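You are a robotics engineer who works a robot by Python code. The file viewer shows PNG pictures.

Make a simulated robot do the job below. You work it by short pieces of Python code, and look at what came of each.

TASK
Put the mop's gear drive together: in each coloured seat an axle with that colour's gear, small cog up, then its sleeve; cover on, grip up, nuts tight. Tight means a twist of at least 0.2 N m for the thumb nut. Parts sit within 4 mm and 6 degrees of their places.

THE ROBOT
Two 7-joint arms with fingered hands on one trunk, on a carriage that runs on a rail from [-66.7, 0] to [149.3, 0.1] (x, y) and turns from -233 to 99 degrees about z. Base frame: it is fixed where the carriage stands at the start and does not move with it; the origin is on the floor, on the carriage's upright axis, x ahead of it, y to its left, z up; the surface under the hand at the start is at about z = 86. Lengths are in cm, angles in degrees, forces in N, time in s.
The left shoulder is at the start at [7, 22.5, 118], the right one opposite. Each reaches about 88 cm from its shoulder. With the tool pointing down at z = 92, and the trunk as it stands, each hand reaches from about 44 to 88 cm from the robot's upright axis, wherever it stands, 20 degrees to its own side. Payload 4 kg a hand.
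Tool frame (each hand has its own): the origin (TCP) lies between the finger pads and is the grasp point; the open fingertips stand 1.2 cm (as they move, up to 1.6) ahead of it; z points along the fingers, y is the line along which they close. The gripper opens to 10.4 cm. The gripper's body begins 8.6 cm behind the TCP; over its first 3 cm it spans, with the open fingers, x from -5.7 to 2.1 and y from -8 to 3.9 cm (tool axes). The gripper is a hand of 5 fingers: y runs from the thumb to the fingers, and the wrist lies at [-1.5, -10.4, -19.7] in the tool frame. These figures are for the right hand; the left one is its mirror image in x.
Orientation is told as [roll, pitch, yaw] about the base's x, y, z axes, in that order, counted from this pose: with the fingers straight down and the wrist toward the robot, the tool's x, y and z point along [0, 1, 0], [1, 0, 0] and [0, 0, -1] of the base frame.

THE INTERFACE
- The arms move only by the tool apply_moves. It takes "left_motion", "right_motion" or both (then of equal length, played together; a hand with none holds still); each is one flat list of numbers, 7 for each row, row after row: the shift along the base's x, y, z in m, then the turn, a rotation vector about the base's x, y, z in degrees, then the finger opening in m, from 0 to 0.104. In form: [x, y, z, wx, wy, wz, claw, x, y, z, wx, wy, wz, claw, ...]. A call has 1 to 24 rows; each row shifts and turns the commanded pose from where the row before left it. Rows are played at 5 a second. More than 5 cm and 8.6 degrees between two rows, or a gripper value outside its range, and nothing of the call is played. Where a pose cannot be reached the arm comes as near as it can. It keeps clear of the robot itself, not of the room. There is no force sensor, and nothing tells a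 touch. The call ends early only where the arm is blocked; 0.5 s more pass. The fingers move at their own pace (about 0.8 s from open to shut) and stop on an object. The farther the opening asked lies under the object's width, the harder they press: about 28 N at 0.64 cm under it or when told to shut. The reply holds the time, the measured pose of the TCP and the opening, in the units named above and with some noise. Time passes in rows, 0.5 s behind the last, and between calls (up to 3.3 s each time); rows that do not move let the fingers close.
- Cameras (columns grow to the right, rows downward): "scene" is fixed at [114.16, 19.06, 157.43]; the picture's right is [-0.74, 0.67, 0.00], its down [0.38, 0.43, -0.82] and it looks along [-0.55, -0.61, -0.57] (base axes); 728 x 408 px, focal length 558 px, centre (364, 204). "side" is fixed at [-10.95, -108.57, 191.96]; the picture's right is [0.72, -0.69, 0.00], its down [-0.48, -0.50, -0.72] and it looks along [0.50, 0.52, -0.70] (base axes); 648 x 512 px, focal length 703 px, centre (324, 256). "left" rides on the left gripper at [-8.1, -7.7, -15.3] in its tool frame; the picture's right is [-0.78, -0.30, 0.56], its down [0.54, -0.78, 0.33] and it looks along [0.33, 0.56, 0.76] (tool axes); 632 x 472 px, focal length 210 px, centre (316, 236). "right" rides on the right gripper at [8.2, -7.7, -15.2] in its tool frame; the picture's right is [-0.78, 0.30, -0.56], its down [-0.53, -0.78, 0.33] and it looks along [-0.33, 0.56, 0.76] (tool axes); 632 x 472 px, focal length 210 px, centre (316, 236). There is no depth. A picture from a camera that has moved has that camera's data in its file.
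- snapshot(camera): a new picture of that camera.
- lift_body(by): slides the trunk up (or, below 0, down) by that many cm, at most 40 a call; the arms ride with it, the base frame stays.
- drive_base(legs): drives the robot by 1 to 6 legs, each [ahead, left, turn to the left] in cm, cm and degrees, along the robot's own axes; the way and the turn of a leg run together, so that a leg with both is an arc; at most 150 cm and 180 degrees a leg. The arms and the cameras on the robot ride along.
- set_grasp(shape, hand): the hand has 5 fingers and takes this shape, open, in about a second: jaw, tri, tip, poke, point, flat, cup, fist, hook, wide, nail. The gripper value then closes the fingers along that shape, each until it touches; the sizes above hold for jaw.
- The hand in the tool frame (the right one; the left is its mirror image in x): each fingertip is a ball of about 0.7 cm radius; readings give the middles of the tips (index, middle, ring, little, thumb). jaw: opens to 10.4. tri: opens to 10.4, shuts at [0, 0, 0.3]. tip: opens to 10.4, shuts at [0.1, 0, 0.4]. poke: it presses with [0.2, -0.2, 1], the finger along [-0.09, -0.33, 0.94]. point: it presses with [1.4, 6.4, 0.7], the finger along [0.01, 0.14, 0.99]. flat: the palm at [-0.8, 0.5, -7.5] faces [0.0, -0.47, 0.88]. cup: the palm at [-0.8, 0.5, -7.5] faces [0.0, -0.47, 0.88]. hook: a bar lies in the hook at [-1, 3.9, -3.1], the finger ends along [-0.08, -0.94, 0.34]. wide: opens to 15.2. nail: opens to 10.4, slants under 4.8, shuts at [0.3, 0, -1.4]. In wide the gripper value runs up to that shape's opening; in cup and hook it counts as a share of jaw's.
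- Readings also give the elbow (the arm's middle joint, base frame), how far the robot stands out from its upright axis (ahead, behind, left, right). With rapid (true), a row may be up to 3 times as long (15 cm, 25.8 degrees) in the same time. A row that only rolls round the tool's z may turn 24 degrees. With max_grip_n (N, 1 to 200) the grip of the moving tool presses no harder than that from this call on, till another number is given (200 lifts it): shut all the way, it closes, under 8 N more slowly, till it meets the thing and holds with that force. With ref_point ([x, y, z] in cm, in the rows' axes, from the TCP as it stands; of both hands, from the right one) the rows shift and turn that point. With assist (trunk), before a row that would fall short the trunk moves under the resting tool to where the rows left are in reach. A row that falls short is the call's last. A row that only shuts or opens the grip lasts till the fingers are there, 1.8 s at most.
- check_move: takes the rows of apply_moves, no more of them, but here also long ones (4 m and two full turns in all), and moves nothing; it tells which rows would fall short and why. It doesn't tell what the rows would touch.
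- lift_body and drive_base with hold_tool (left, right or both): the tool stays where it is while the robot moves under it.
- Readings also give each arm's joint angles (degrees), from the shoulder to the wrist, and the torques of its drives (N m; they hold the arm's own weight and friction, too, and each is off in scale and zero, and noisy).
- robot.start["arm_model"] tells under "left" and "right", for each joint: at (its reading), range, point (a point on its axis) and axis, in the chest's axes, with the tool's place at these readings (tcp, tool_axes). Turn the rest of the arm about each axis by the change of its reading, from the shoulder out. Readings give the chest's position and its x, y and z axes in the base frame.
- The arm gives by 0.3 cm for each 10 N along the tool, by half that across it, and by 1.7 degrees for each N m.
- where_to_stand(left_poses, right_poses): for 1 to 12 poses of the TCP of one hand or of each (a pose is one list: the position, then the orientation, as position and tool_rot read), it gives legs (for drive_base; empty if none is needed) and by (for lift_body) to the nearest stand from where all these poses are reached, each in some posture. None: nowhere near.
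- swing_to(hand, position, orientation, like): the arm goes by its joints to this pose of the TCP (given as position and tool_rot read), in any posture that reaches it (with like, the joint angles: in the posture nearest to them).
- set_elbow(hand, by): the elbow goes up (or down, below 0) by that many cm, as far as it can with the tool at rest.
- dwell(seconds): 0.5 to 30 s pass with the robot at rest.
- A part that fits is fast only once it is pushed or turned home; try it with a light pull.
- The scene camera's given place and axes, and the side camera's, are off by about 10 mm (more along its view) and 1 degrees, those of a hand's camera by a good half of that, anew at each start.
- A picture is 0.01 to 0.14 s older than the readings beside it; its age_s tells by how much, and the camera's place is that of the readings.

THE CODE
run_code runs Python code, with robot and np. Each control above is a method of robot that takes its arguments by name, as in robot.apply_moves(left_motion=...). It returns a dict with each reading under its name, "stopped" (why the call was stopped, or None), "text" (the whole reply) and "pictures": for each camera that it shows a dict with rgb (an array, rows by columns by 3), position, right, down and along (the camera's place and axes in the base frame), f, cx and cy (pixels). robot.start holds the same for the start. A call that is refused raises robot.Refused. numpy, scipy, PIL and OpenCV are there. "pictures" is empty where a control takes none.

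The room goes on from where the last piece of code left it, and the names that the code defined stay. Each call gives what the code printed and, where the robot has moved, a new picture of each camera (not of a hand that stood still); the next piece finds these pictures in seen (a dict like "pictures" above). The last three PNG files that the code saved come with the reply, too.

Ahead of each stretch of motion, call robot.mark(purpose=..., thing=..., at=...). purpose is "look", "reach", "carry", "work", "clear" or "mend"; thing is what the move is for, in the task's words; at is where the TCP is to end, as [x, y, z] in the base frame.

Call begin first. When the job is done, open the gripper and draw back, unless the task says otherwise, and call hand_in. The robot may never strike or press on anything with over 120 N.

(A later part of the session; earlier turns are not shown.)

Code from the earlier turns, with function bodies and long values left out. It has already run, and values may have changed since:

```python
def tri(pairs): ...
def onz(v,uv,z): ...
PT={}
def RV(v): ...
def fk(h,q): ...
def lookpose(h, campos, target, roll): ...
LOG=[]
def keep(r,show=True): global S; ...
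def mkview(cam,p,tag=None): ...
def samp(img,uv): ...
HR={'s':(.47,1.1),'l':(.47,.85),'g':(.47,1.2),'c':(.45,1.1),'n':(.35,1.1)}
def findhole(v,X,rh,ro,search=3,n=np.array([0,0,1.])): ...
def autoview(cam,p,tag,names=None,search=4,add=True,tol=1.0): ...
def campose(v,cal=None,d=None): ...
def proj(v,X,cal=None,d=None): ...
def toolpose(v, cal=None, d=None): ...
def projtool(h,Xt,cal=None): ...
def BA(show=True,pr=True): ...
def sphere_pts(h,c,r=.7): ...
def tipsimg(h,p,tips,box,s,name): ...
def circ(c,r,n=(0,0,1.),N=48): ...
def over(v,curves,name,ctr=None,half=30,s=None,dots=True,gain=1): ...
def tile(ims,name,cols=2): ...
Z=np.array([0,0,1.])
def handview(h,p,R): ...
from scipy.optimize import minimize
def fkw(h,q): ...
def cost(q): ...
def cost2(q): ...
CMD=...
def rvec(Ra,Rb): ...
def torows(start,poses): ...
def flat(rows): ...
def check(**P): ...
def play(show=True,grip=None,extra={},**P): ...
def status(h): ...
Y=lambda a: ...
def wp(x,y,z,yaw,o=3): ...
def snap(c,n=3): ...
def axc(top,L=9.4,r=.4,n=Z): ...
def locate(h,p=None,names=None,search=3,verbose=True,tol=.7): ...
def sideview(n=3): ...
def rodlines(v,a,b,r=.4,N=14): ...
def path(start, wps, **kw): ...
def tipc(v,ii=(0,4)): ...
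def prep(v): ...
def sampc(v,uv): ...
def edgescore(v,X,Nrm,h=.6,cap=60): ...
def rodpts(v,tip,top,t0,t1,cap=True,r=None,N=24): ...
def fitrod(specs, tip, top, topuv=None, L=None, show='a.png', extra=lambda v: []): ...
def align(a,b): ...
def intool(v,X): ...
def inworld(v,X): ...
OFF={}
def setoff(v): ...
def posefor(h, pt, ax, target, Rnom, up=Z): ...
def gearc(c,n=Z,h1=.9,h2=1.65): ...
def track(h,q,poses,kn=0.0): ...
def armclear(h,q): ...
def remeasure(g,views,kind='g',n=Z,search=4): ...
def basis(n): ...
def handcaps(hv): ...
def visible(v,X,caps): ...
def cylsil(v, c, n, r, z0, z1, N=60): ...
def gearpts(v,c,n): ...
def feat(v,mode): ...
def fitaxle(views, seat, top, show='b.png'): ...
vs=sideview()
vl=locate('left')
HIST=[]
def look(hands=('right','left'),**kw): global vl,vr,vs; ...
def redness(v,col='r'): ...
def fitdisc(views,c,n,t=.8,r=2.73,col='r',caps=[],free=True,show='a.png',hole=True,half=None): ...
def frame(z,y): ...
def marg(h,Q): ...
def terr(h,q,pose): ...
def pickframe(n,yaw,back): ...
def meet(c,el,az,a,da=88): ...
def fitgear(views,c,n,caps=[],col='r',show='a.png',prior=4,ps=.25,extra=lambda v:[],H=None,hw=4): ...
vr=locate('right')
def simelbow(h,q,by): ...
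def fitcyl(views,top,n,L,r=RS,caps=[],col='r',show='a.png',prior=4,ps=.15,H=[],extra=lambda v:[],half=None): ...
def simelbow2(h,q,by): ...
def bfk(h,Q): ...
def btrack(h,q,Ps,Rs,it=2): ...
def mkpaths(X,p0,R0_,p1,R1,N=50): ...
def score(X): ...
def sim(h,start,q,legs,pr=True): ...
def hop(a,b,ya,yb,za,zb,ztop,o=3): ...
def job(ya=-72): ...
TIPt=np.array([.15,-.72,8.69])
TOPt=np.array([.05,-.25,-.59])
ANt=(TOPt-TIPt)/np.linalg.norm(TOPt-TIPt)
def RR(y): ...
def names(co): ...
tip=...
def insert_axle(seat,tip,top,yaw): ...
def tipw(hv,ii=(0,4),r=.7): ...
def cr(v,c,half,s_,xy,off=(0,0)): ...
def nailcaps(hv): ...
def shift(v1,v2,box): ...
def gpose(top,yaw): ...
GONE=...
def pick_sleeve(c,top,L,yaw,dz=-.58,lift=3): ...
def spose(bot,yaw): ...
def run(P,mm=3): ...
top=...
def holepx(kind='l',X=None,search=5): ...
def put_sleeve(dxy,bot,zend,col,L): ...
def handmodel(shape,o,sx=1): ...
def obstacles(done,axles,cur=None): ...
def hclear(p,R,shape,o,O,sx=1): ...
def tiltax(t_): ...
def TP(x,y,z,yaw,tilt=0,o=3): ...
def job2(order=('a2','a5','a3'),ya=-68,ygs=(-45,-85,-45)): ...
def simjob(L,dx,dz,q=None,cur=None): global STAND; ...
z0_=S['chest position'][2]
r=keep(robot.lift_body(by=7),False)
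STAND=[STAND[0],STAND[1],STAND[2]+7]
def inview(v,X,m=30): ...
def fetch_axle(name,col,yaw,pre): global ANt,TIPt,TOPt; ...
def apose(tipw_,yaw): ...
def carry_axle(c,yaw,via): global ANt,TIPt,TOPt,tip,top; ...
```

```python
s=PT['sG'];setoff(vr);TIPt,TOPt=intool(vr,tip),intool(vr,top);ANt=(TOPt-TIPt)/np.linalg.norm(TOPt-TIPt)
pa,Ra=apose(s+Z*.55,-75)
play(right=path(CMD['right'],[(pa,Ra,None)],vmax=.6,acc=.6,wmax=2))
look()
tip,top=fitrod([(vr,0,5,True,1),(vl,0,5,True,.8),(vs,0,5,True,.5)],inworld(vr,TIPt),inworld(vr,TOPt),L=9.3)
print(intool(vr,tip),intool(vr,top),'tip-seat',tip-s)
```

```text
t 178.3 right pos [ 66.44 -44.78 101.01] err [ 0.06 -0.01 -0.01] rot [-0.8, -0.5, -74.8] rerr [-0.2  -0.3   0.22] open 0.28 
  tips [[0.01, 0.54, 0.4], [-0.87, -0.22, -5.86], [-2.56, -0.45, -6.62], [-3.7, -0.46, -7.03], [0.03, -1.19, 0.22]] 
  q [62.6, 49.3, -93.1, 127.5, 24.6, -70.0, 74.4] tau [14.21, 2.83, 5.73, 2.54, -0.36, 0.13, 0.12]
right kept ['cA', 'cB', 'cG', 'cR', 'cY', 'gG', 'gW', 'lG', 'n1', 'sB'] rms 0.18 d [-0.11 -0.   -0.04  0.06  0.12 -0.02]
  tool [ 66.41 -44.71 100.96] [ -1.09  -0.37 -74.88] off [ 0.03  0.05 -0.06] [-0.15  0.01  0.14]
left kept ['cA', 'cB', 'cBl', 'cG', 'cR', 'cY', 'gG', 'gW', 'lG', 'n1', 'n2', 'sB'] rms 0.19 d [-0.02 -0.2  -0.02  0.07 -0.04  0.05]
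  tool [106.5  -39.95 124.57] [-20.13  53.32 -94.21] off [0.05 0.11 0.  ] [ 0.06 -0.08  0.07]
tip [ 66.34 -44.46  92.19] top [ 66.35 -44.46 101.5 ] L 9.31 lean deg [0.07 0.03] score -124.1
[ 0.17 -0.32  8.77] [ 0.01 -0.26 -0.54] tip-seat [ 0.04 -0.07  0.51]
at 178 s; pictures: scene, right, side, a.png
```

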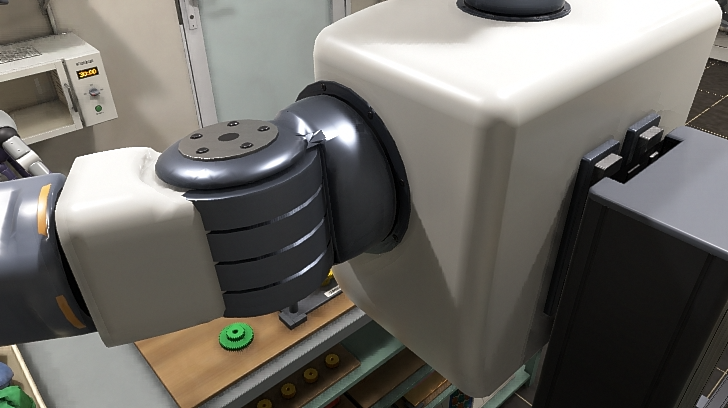

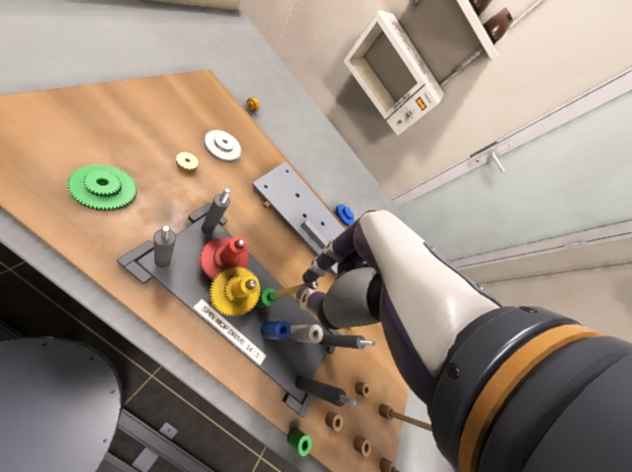

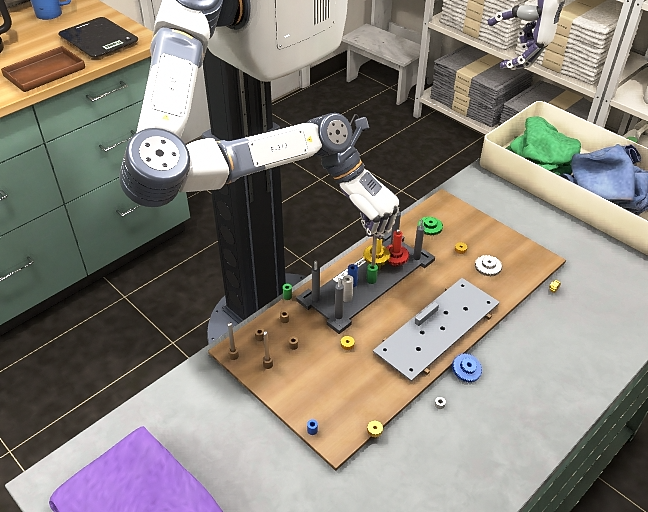

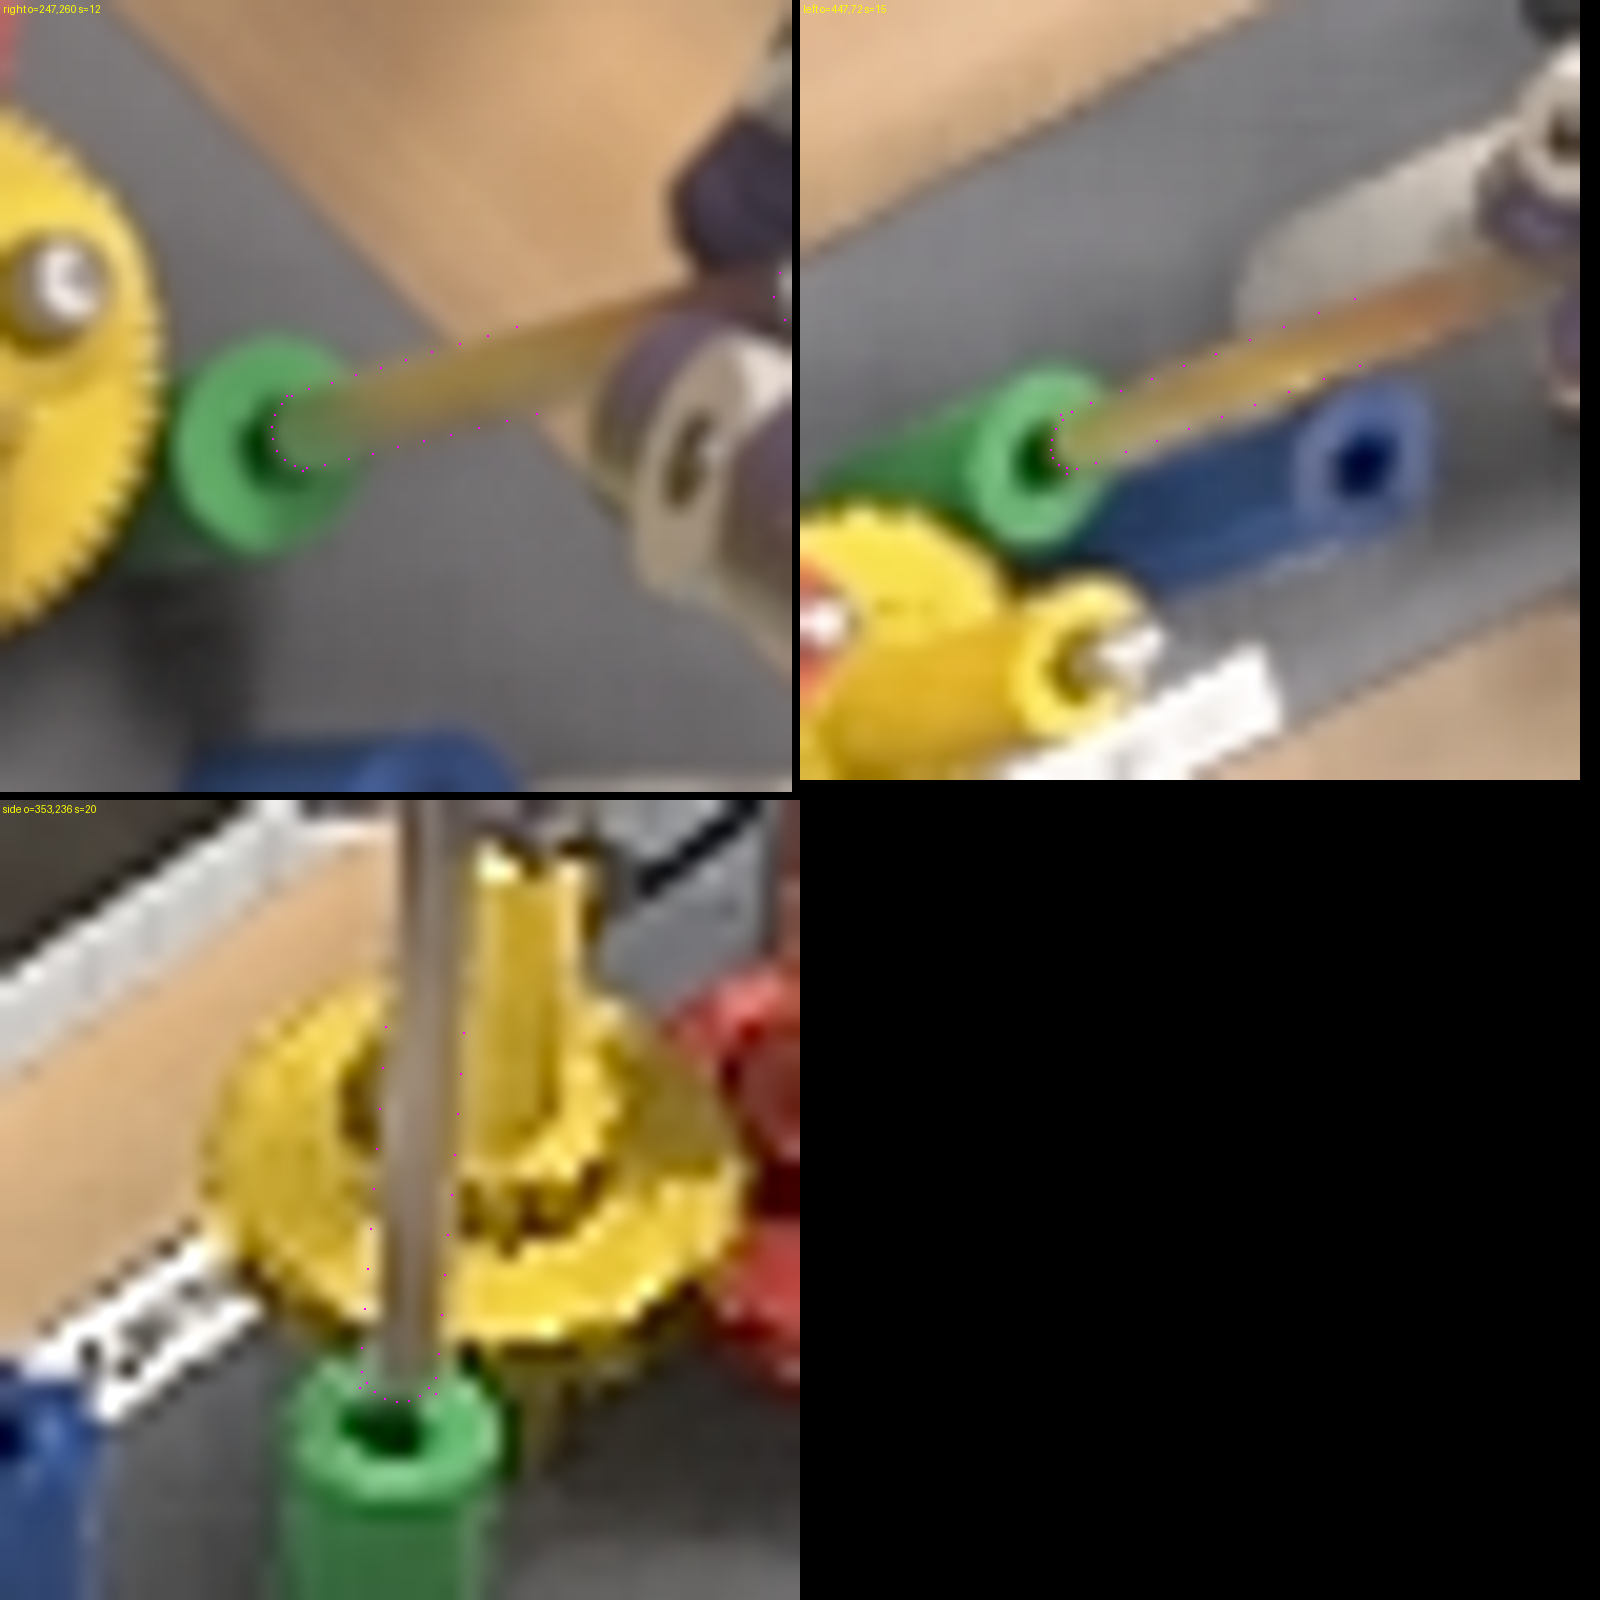

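```python
def seat_axle(c,col,dxy,tipz):
    s_=PT['s'+c];pc,Rc=CMD['right'][:2];p1_=pc+[dxy[0],dxy[1],-(tipz-s_[2]-.2)];p2_=pc+[dxy[0],dxy[1],87.75-tipz]
    play(right=path(CMD['right'],[(p1_,Rc,None)],vmax=.6,acc=.6)+path([p1_,Rc,0],[(p2_,Rc,None)],vmax=1.0,acc=.7));look()
    e=inworld(vr,TOPt);a_=fitaxle([vr,vl],s_,np.array([s_[0],s_[1],97.3]),show='a.png');print('expected top',e)
    return e
e=seat_axle('G','green',[-.05,.08],92.2)
```

```text
t 180.2 right pos [ 66.34 -44.59  96.52] err [ 0.01  0.1  -0.05] rot [-0.9, -0.5, -74.8] rerr [-0.23 -0.2   0.22] open 0.0 
  tips [[0.21, 0.28, 0.37], [-0.9, -0.45, -5.05], [-2.49, -0.67, -5.88], [-3.64, -0.73, -6.45], [-0.05, -0.67, 0.37]] 
  q [58.4, 47.9, -95.6, 122.8, 18.4, -66.0, 76.3] tau [12.91, 3.03, 5.39, 3.42, -0.27, 0.05, 0.13]
right kept ['cA', 'cB', 'cG', 'cR', 'cY', 'gG', 'gW', 'lG', 'n1', 'sB', 'sW'] rms 0.23 d [-0.04 -0.17  0.02 -0.07  0.02 -0.04]
  tool [ 66.36 -44.67  96.6 ] [ -1.09  -0.38 -74.82] off [0.03 0.02 0.04] [-0.16  0.01  0.19]
left kept ['cA', 'cB', 'cBl', 'cG', 'cR', 'cY', 'gG', 'gW', 'lG', 'n1', 'n2'] rms 0.12 d [-0.03 -0.22 -0.06  0.04 -0.03  0.07]
  tool [106.5  -39.95 124.63] [-20.15  53.34 -94.25] off [0.06 0.11 0.06] [ 0.09 -0.07  0.05]
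axle top [ 66.19 -44.44  97.25] from seat [-0.11 -0.04  5.58]
expected top [ 66.29 -44.4   97.24]
at 180 s; pictures: scene, right, side, a.png
```

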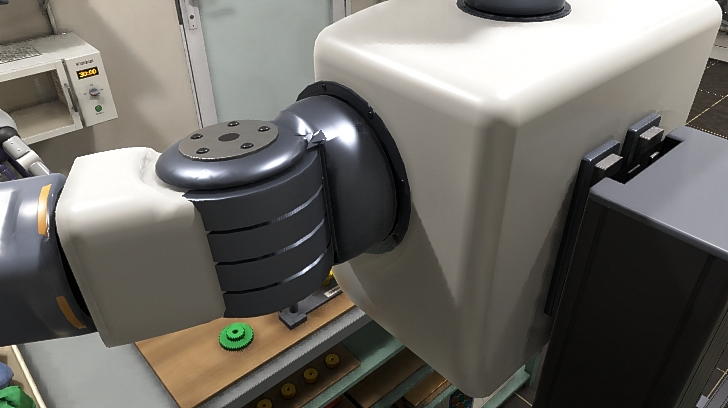

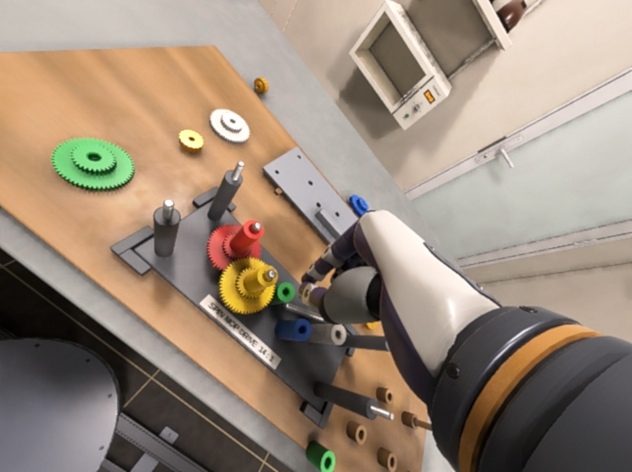

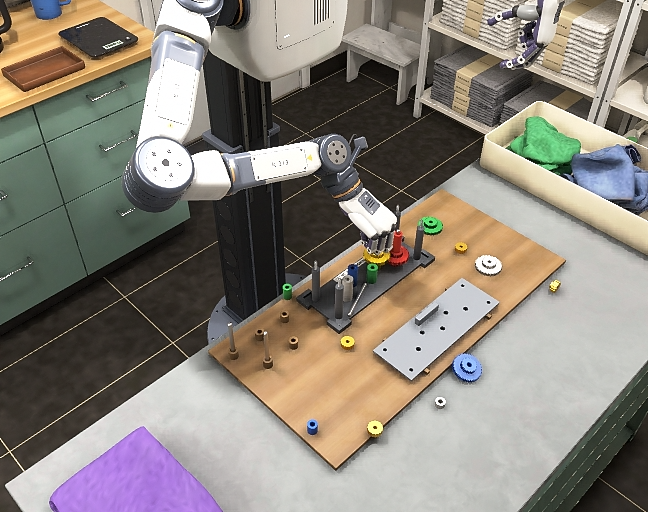

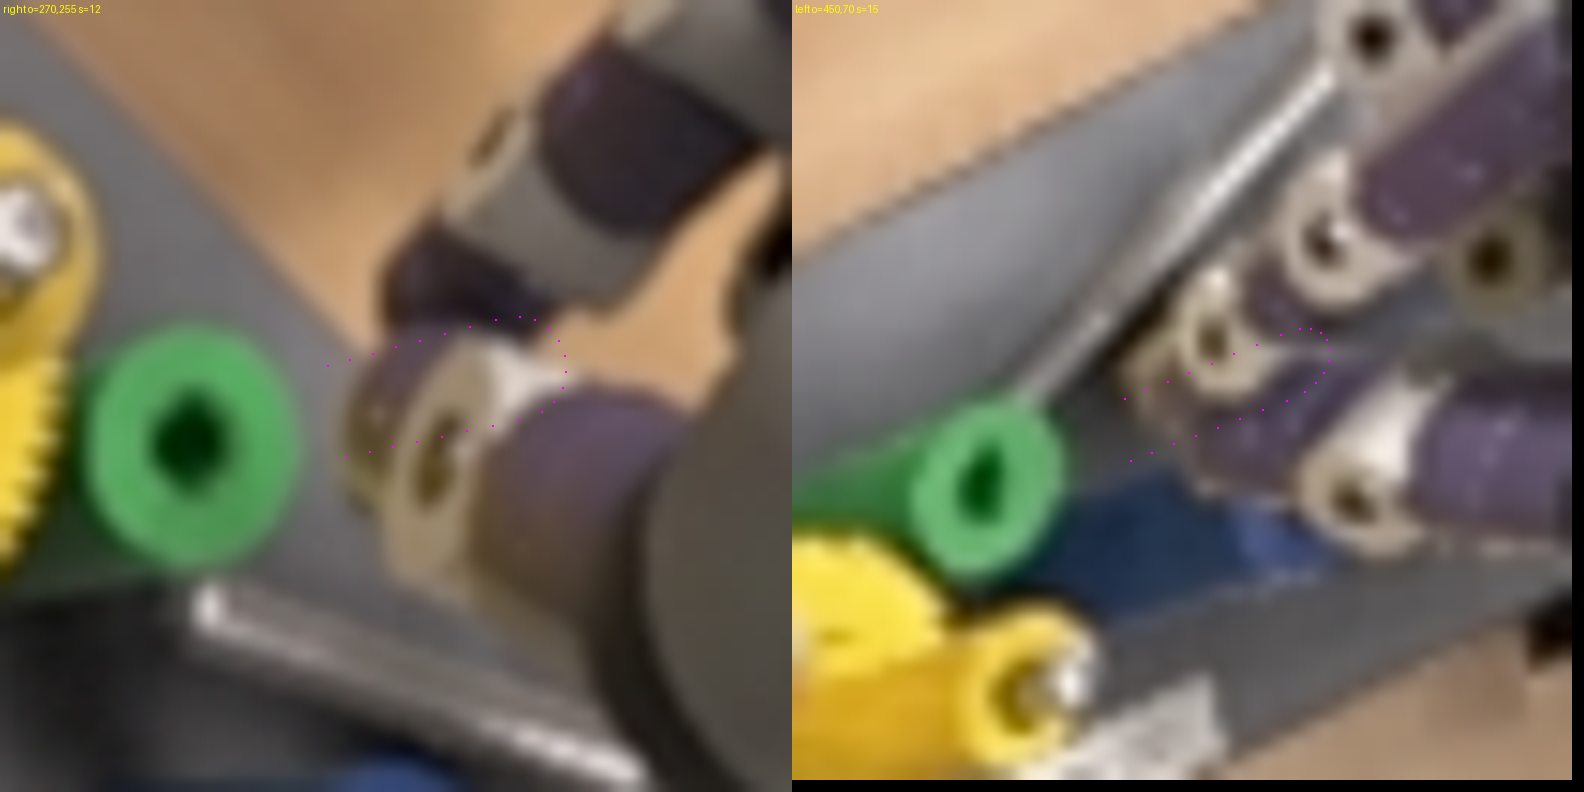

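```python
GONE.discard('sG');look()
c_=np.array([60,-46.5,88.3])
tile([over(v,[c_[None]],None,ctr=c_,half=h_,gain=1.4) for v,h_ in((vr,80),(vl,50),(vs,36))],'a.png')
for l_ in LOG[-8:]: print(l_['time_s'],l_['right_opening'],l_['right_fingertips'][0],l_['right_fingertips'][4],l_['right_position'])
```

```text
right kept ['cA', 'cB', 'cG', 'cR', 'cY', 'gG', 'gW', 'lG', 'n1', 'sB', 'sG', 'sW'] rms 0.25 d [-0.04 -0.16  0.01 -0.06  0.03 -0.03]
  tool [ 66.36 -44.66  96.6 ] [ -1.08  -0.4  -74.82] off [0.03 0.03 0.03] [-0.18 -0.    0.19]
left kept ['cA', 'cB', 'cBl', 'cG', 'cR', 'cY', 'gG', 'gW', 'lG', 'n1', 'n2', 'sG'] rms 0.13 d [-0.03 -0.21 -0.08  0.03 -0.03  0.07]
  tool [106.5  -39.95 124.65] [-20.14  53.35 -94.24] off [0.06 0.11 0.08] [ 0.1  -0.08  0.05]
168.3 3.33 [0.01, 2.39, 0.46] [-0.01, -2.35, 0.37] [69.85, -42.55, 102.82]
170.8 2.53 [-0.08, 2.03, 0.44] [-0.11, -2.1, 0.24] [40.33, -39.42, 99.1]
171.8 2.53 [-0.08, 2.03, 0.44] [-0.11, -2.1, 0.24] [40.38, -39.55, 95.78]
173.2 0.69 [0.22, 0.58, 0.28] [0.05, -1.15, 0.12] [40.36, -39.56, 95.8]
174.4 0.48 [0.16, 0.59, 0.4] [-0.03, -1.2, 0.27] [40.29, -39.58, 99.34]
177.3 0.24 [0.16, 0.59, 0.4] [-0.03, -1.2, 0.27] [66.31, -44.52, 101.91]
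178.3 0.28 [0.01, 0.54, 0.4] [0.03, -1.19, 0.22] [66.44, -44.78, 101.01]
180.2 0.0 [0.21, 0.28, 0.37] [-0.05, -0.67, 0.37] [66.34, -44.59, 96.52]
at 180 s; pictures: a.png
```

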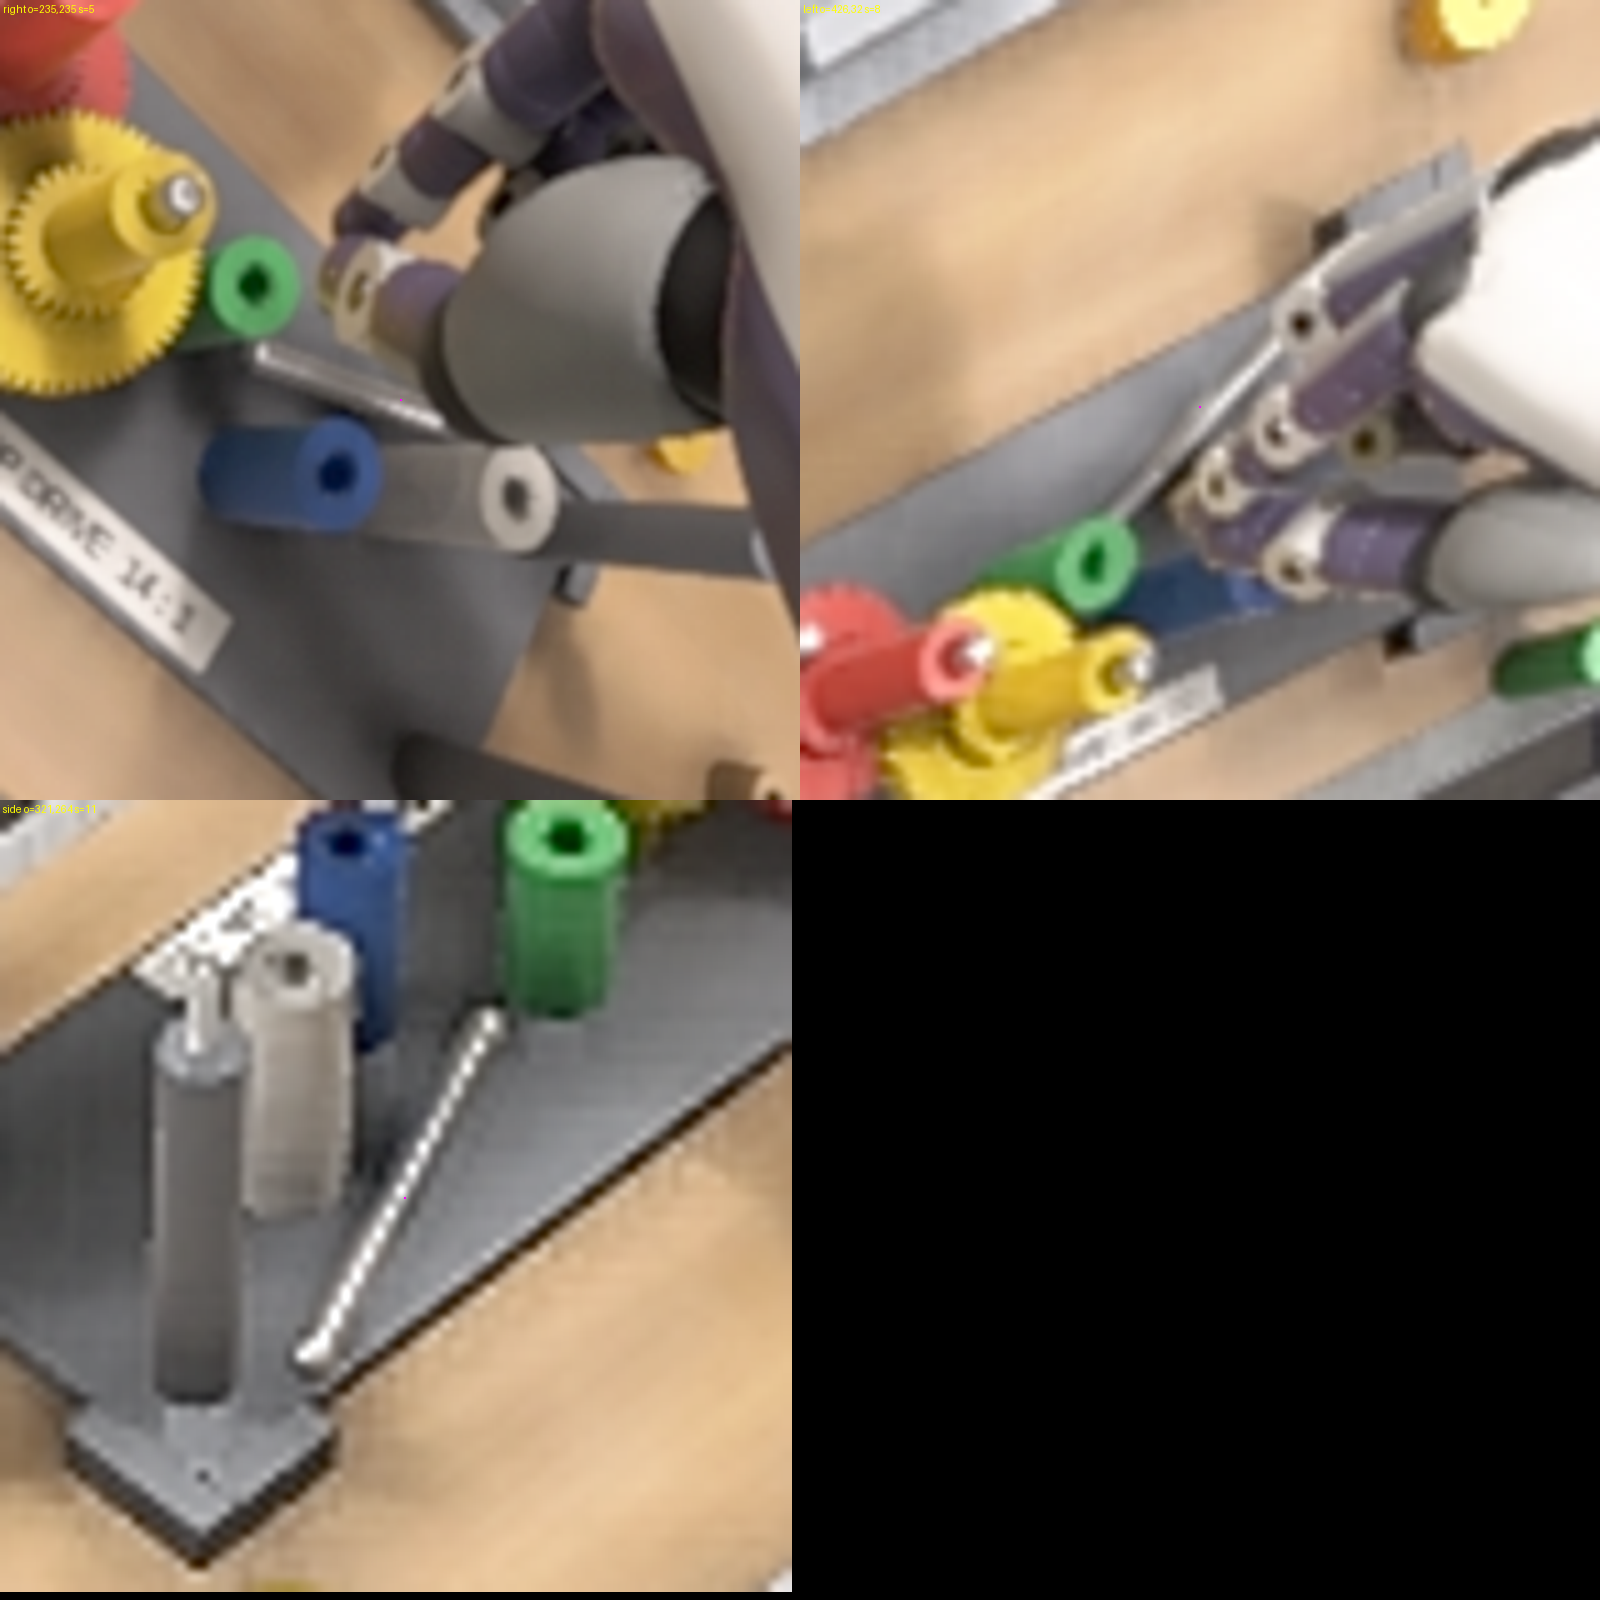

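```python
e1=tri([(vr,cr(vr,c_,80,5,(258,351))),(vs,cr(vs,c_,36,11,(495,1018),(0,800)))]);print(e1)
e2=onz(vs,cr(vs,c_,36,11,(308,1366),(0,800)),e1[2]);print(e2,np.linalg.norm(e2-e1))
for uv in((360,1396),(780,1048)): print('plate edge',onz(vs,cr(vs,c_,36,11,uv,(0,800)),e1[2]-.39))
def fitlying(views,a,b,L=9.3,show='a.png',caps=[],half=None):
    def un(x):
        c=(a+b)/2+x[:3];d=(b-a)/np.linalg.norm(b-a);e1_,e2_,_=basis(d);d=d+e1_*x[3]/5+e2_*x[4]/5;d/=np.linalg.norm(d);return c-d*L/2,c+d*L/2
    def pts(v,a_,b_):
        X1,N1=rodpts(v,a_,b_,0,L/2,True);X2,N2=rodpts(v,b_,a_,0,L/2,True);return np.r_[X1,X2],np.r_[N1,N2]
    M=[visible(v,pts(v,*un(np.zeros(5)))[0],caps) for v in views]
    def cost(x):
        a_,b_=un(x);s_=0
        for v,m in zip(views,M):
            X,N=pts(v,a_,b_)
            if m.any(): s_-=edgescore(v,X[m],N[m]).sum()/50
        return s_+np.sum(x**2)/.2**2*.5
    s_=minimize(cost,np.zeros(5),method='Nelder-Mead',options=dict(initial_simplex=np.vstack([np.zeros(5),np.eye(5)*.1]),xatol=.004,fatol=.01));a_,b_=un(s_.x)
    print(a_,b_,s_.fun)
    if show: tile([over(v,[pts(v,a_,b_)[0][m][::2]],None,ctr=(a_+b_)/2,half=half or {'right':50,'left':36,'side':26,'scene':30}[v['cam']],gain=1.4) for v,m in zip(views,M)],show)
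    return a_,b_
e1,e2=fitlying([vr,vl,vs],e1,e2,caps=handcaps(vr)+[(PT['sG']-Z*3,PT['sG'],1.1)])
```

```text
[ 64.27 -44.67  88.53]
[ 55.71 -48.2   88.53] 9.263547585970295
plate edge [ 56.11 -49.1   88.14]
plate edge [ 67.8  -48.66  88.14]
[ 64.34 -44.68  88.46] [ 55.79 -48.32  88.56] -183.19246441107302
at 180 s; pictures: a.png
```

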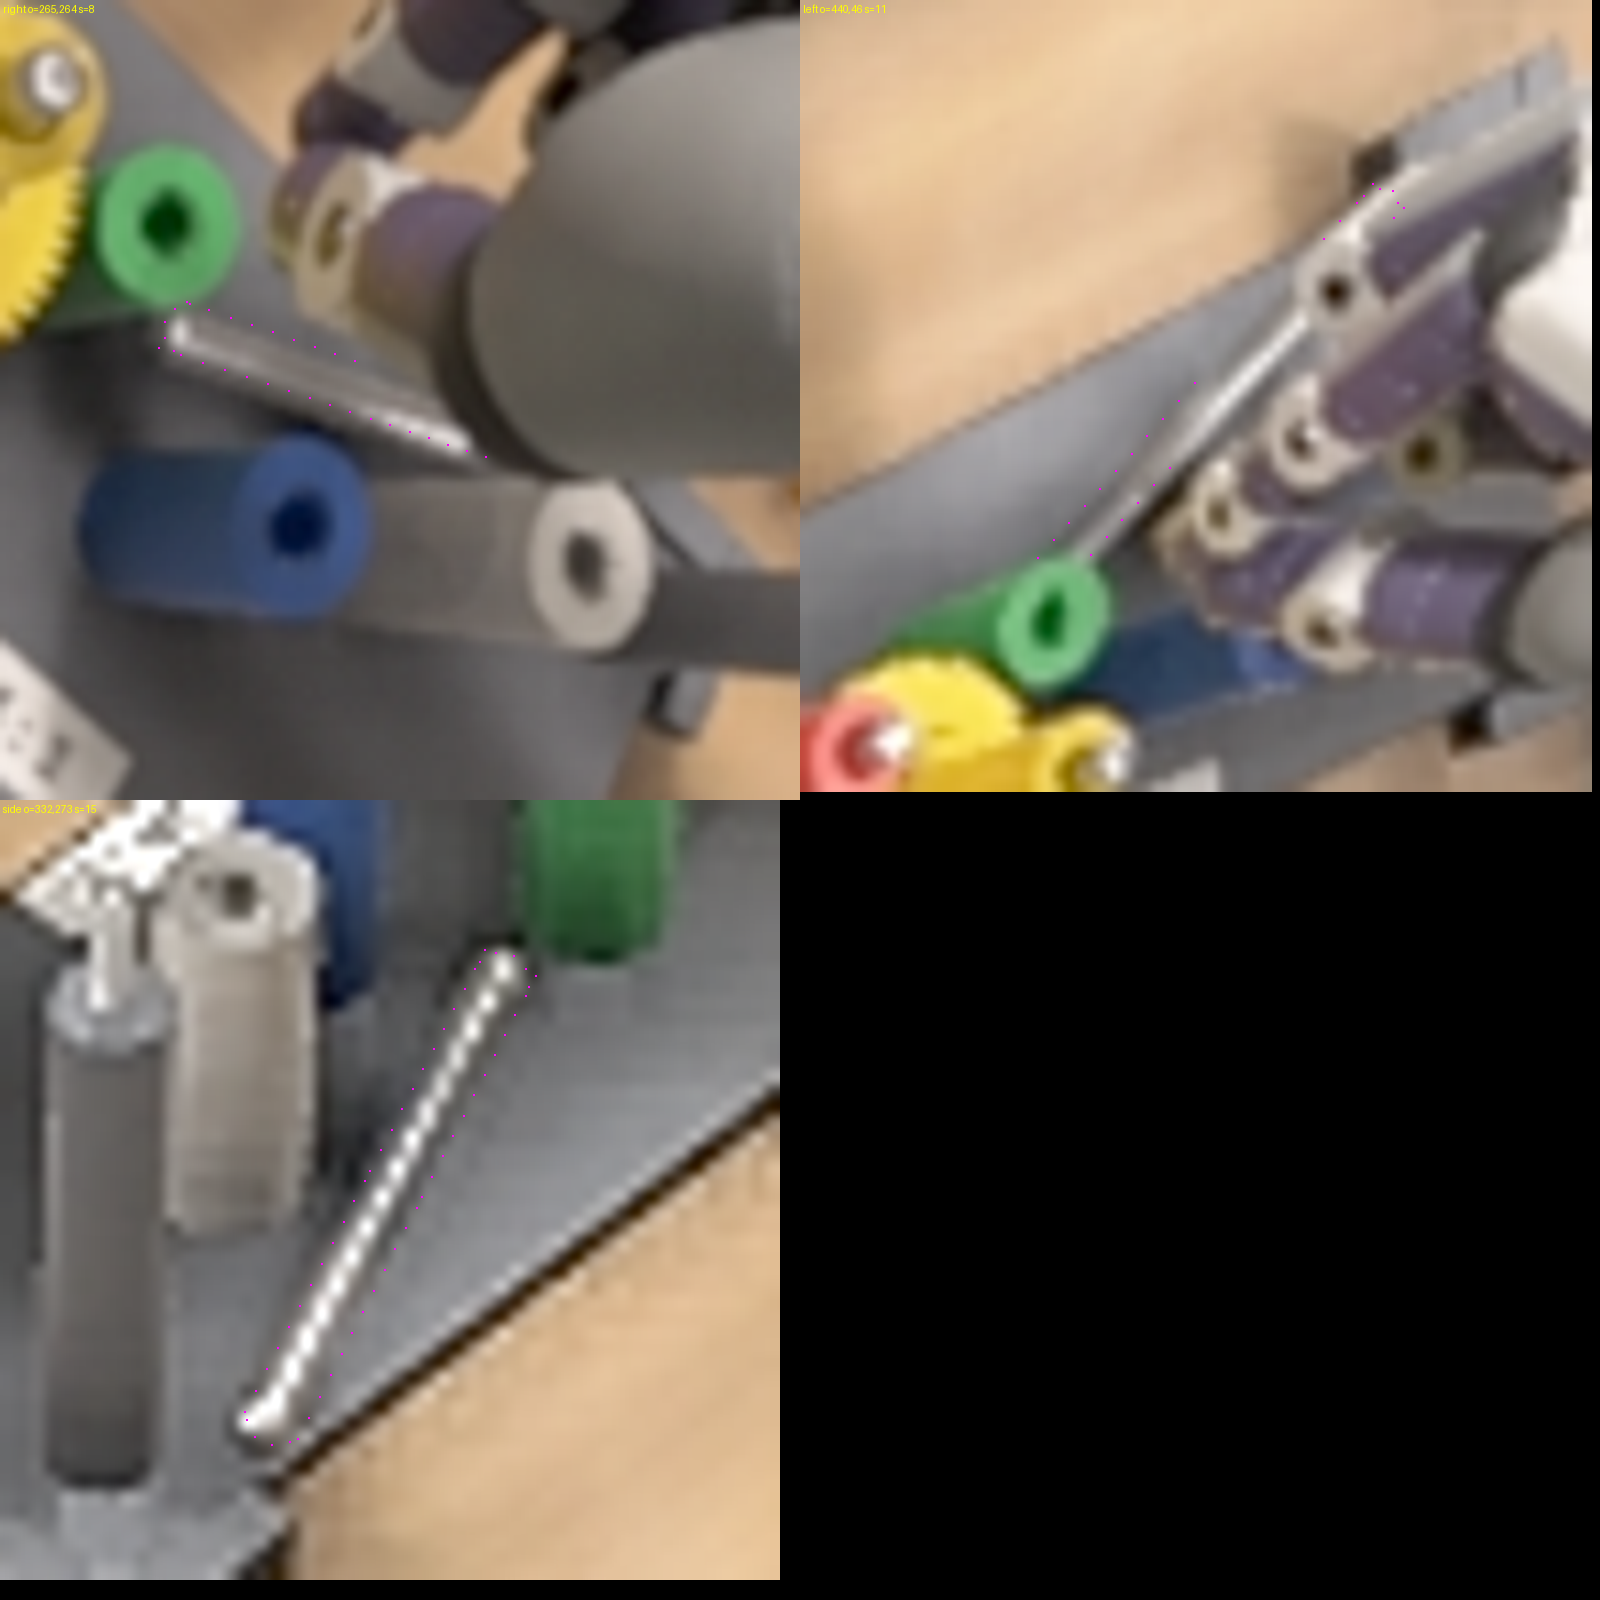

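```python
e1=np.array([64.33,-44.68,88.42]);e2=np.array([55.78,-48.3,88.42]);du=(e2-e1)/np.linalg.norm(e2-e1)
O=obstacles('RY',['a3','a5'])
def lyingpose(s_,dyaw,tau,lam,shape,sx):
    R_=Y(-67+dyaw);R_=RV(R_[:,1]*tau)@R_;R_=RV(du*lam)@R_
    pt=np.array([.2*sx,0,-1.4]) if shape=='nail' else np.array([.08*sx,0,.35])
    return e1+du*s_+Z*.3-R_@pt,R_
for sx in(1,-1):
  for shape in('nail','tip'):
    res=[]
    for s_ in np.arange(.8,8.8,.4):
      best=(-9,)
      for dyaw in(-30,-20,-10,0,10,20,30):
        for tau in(-30,-15,0,15,30):
          for lam in(0,):
            p,R=lyingpose(s_,dyaw,tau,lam,shape,sx);c=hclear(p,R,shape,1.6,O,sx)
            X,rr=handmodel(shape,1.6,sx);low=((p+X@R.T)[:,2]-rr)[36:].min()-88.0
            sc=min(c[0],low)-abs(dyaw)*.004-abs(tau)*.003
            if sc>best[0]: best=(round(sc,2),round(s_,1),dyaw,tau,c[0],c[1],round(low,1))
      res.append(best)
    print('right' if sx==1 else 'left',shape);[print('   ',b_) for b_ in res if b_[0]>-.5]
HR['h']=(.5,.95)
for n,xy in(('a1',(46.8,-39.4)),('a2',(40.4,-39.42)),('a4',(43.59,-45.42))):
    pr=[]
    for H_ in HIST[-22:]:
        for v in(H_['vr'],):
            X=np.array([*xy,89.05]);o=findhole(v,X,*HR['h'],search=3) if inview(v,X,10) else None
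            if o is not None and o[1]>45: pr.append((v,o[0]))
    X=tri(pr);E=np.array([np.linalg.norm(proj(v,X)-u) for v,u in pr]);pr=[p_ for p_,e_ in zip(pr,E) if e_<max(.6,np.median(E)*1.5)];X=tri(pr)
    print(n,len(pr),X,np.array([np.linalg.norm(proj(v,X)-u) for v,u in pr]).round(1))
```

```text
right nail
right tip
    (-0.39, np.float64(2.0), 10, 0, -0.35, 'sW', np.float64(3.3))
    (-0.31, np.float64(2.4), 0, 0, -0.31, 'sB', np.float64(3.3))
    (-0.44, np.float64(2.8), 10, -15, -0.36, 'sB', np.float64(3.4))
    (-0.48, np.float64(3.2), -10, 0, -0.44, 'sW', np.float64(3.3))
    (-0.46, np.float64(3.6), -20, 0, -0.38, 'sW', np.float64(3.3))
    (-0.47, np.float64(4.0), -30, 0, -0.35, 'sW', np.float64(3.3))
    (-0.27, np.float64(5.6), 30, 0, -0.15, 'pFR', np.float64(3.3))
    (-0.22, np.float64(6.0), 20, 0, -0.14, 'sW', np.float64(3.3))
    (-0.24, np.float64(6.4), 10, 0, -0.2, 'sW', np.float64(3.3))
    (0.02, np.float64(6.8), 10, 0, 0.06, 'pFRs', np.float64(3.3))
    (-0.17, np.float64(7.2), 0, 0, -0.17, 'pFRs', np.float64(3.3))
    (-0.24, np.float64(7.6), 20, -15, -0.12, 'pFR', np.float64(3.4))
    (-0.26, np.float64(8.0), 10, -15, -0.17, 'pFR', np.float64(3.4))
    (-0.33, np.float64(8.4), 0, -15, -0.29, 'pFR', np.float64(3.4))
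left nail
    (-0.44, np.float64(7.2), 0, 0, -0.44, 'sW', np.float64(1.5))
    (-0.49, np.float64(7.6), 0, 0, -0.49, 'pNRs', np.float64(1.5))
    (-0.23, np.float64(8.0), -10, 0, -0.19, 'sW', np.float64(1.5))
    (-0.45, np.float64(8.4), -20, 0, -0.37, 'sW', np.float64(1.5))
left tip
    (-0.43, np.float64(1.6), 20, 0, -0.35, 'sW', np.float64(3.3))
    (-0.42, np.float64(2.0), 10, 0, -0.38, 'sB', np.float64(3.3))
    (-0.47, np.float64(2.4), 0, 0, -0.47, 'sB', np.float64(3.3))
    (-0.42, np.float64(2.8), 0, 0, -0.42, 'sW', np.float64(3.3))
    (-0.37, np.float64(3.2), -10, 0, -0.33, 'sW', np.float64(3.3))
    (-0.36, np.float64(3.6), -20, 0, -0.28, 'sB', np.float64(3.3))
    (-0.45, np.float64(4.0), -30, 0, -0.33, 'sB', np.float64(3.3))
    (-0.47, np.float64(5.6), 30, 0, -0.35, 'sW', np.float64(3.3))
    (-0.34, np.float64(6.0), 20, 0, -0.26, 'sW', np.float64(3.3))
    (-0.36, np.float64(6.4), 10, 0, -0.32, 'sW', np.float64(3.3))
    (-0.19, np.float64(6.8), 10, 0, -0.15, 'sW', np.float64(3.3))
    (-0.1, np.float64(7.2), 0, 0, -0.1, 'sW', np.float64(3.3))
    (-0.02, np.float64(7.6), 0, 0, -0.02, 'pFR', np.float64(3.3))
    (0.04, np.float64(8.0), -10, 0, 0.08, 'pFR', np.float64(3.3))
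    (-0.1, np.float64(8.4), -20, 0, -0.02, 'sW', np.float64(3.3))
a1 14 [ 46.79 -39.36  88.92] [0.2 0.5 0.5 0.1 0.1 0.  0.2 0.2 0.1 0.1 0.4 0.3 0.3 0.2]
a2 3 [ 40.38 -39.41  88.93] [0.4 0.2 0.2]
a4 11 [ 43.59 -45.36  88.91] [0.2 0.2 0.4 0.2 0.4 0.3 0.2 0.2 0.5 0.4 0.4]
at 180 s; pictures: none, as the robot has not moved
```

```python
for i_,H_ in enumerate(HIST):
    v=H_['vr']
    if i_>=len(HIST)-30: print(i_,H_['S']['time_s'],campose(v)[1].round(0),end=' | ')
def best(X,k=3):
    c=[]
    for i_,H_ in enumerate(HIST):
        for v in(H_['vr'],H_['vl']):
            if 'd' in v and inview(v,X,25) and (X-campose(v)[1])@campose(v)[0][:,2]>3: c.append((float((X-campose(v)[1])@campose(v)[0][:,2]),i_,v))
    c.sort(key=lambda z_:z_[0]);return c
c=best(np.array([55,-48.5,88.]));print([(round(a_,1),i_,v['cam']) for a_,i_,v in c[:20]])
```

```text
10 92.2 [ 32. -33. 111.] | 11 105.6 [ 32. -33. 110.] | 12 113.0 [ 80. -35. 120.] | 13 113.0 [ 80. -35. 120.] | 14 114.6 [ 80. -35. 116.] | 15 117.5 [ 80. -35. 113.] | 16 120.4 [ 49. -35. 116.] | 17 124.5 [ 48. -34. 115.] | 18 127.6 [ 76. -32. 117.] | 19 129.7 [ 76. -32. 113.] | 20 130.6 [ 76. -32. 113.] | 21 135.4 [ 87. -62. 107.] | 22 137.6 [ 87. -64. 104.] | 23 140.2 [ 87. -64. 107.] | 24 140.2 [ 87. -64. 107.] | 25 143.2 [ 87. -64. 107.] | 26 146.5 [ 75. -35. 117.] | 27 148.8 [ 75. -35. 112.] | 28 150.1 [ 75. -35. 109.] | 29 155.6 [ 50. -39. 111.] | 30 159.9 [ 50. -39. 110.] | 31 162.7 [ 77. -34. 119.] | 32 166.8 [ 77. -33. 113.] | 33 168.3 [ 77. -33. 119.] | 34 170.8 [ 46. -29. 115.] | 35 174.4 [ 46. -29. 115.] | 36 177.3 [ 73. -34. 118.] | 37 178.3 [ 73. -35. 117.] | 38 180.2 [ 73. -35. 113.] | 39 180.2 [ 73. -35. 113.] | [(19.9, 11, 'right'), (20.8, 10, 'right'), (22.6, 30, 'right'), (23.0, 29, 'right'), (27.9, 2, 'left'),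 (28.1, 28, 'right'), (28.5, 1, 'left'), (28.8, 16, 'right'), (29.0, 17, 'right'), (29.7, 9, 'right'), (30.5, 27, 'right'), (30.7, 39, 'right'), (30.7, 38, 'right'), (31.5, 34, 'right'), (31.7, 15, 'right'), (31.7, 35, 'right'), (32.5, 32, 'right'), (32.5, 20, 'right'), (32.5, 19, 'right'), (33.2, 8, 'right')]
at 180 s; pictures: none, as the robot has not moved
```

```python
def line(a,b,n=12): return np.linspace(a,b,n)
cB_=np.array([55,-48.5,88.])
VV=[HIST[30]['vr'],HIST[9]['vr'],HIST[35]['vr'],vs]
grid=[line([53,-48.6,88.],[62,-48.6,88.],10)]
tile([over(v,grid,None,ctr=cB_,half=h_,gain=1.7) for v,h_ in zip(VV,(40,33,33,25))],'a.png')
cC_=np.array([57,-57.5,87.8])
tile([over(v,[line([53,-57.2,88.44],[62,-57.2,88.44],10)],None,ctr=cC_,half=h_,gain=1.5) for v,h_ in zip([HIST[30]['vr'],HIST[11]['vr']],(33,40))],'b.png')
```

```text
at 180 s; pictures: a.png, b.png
```

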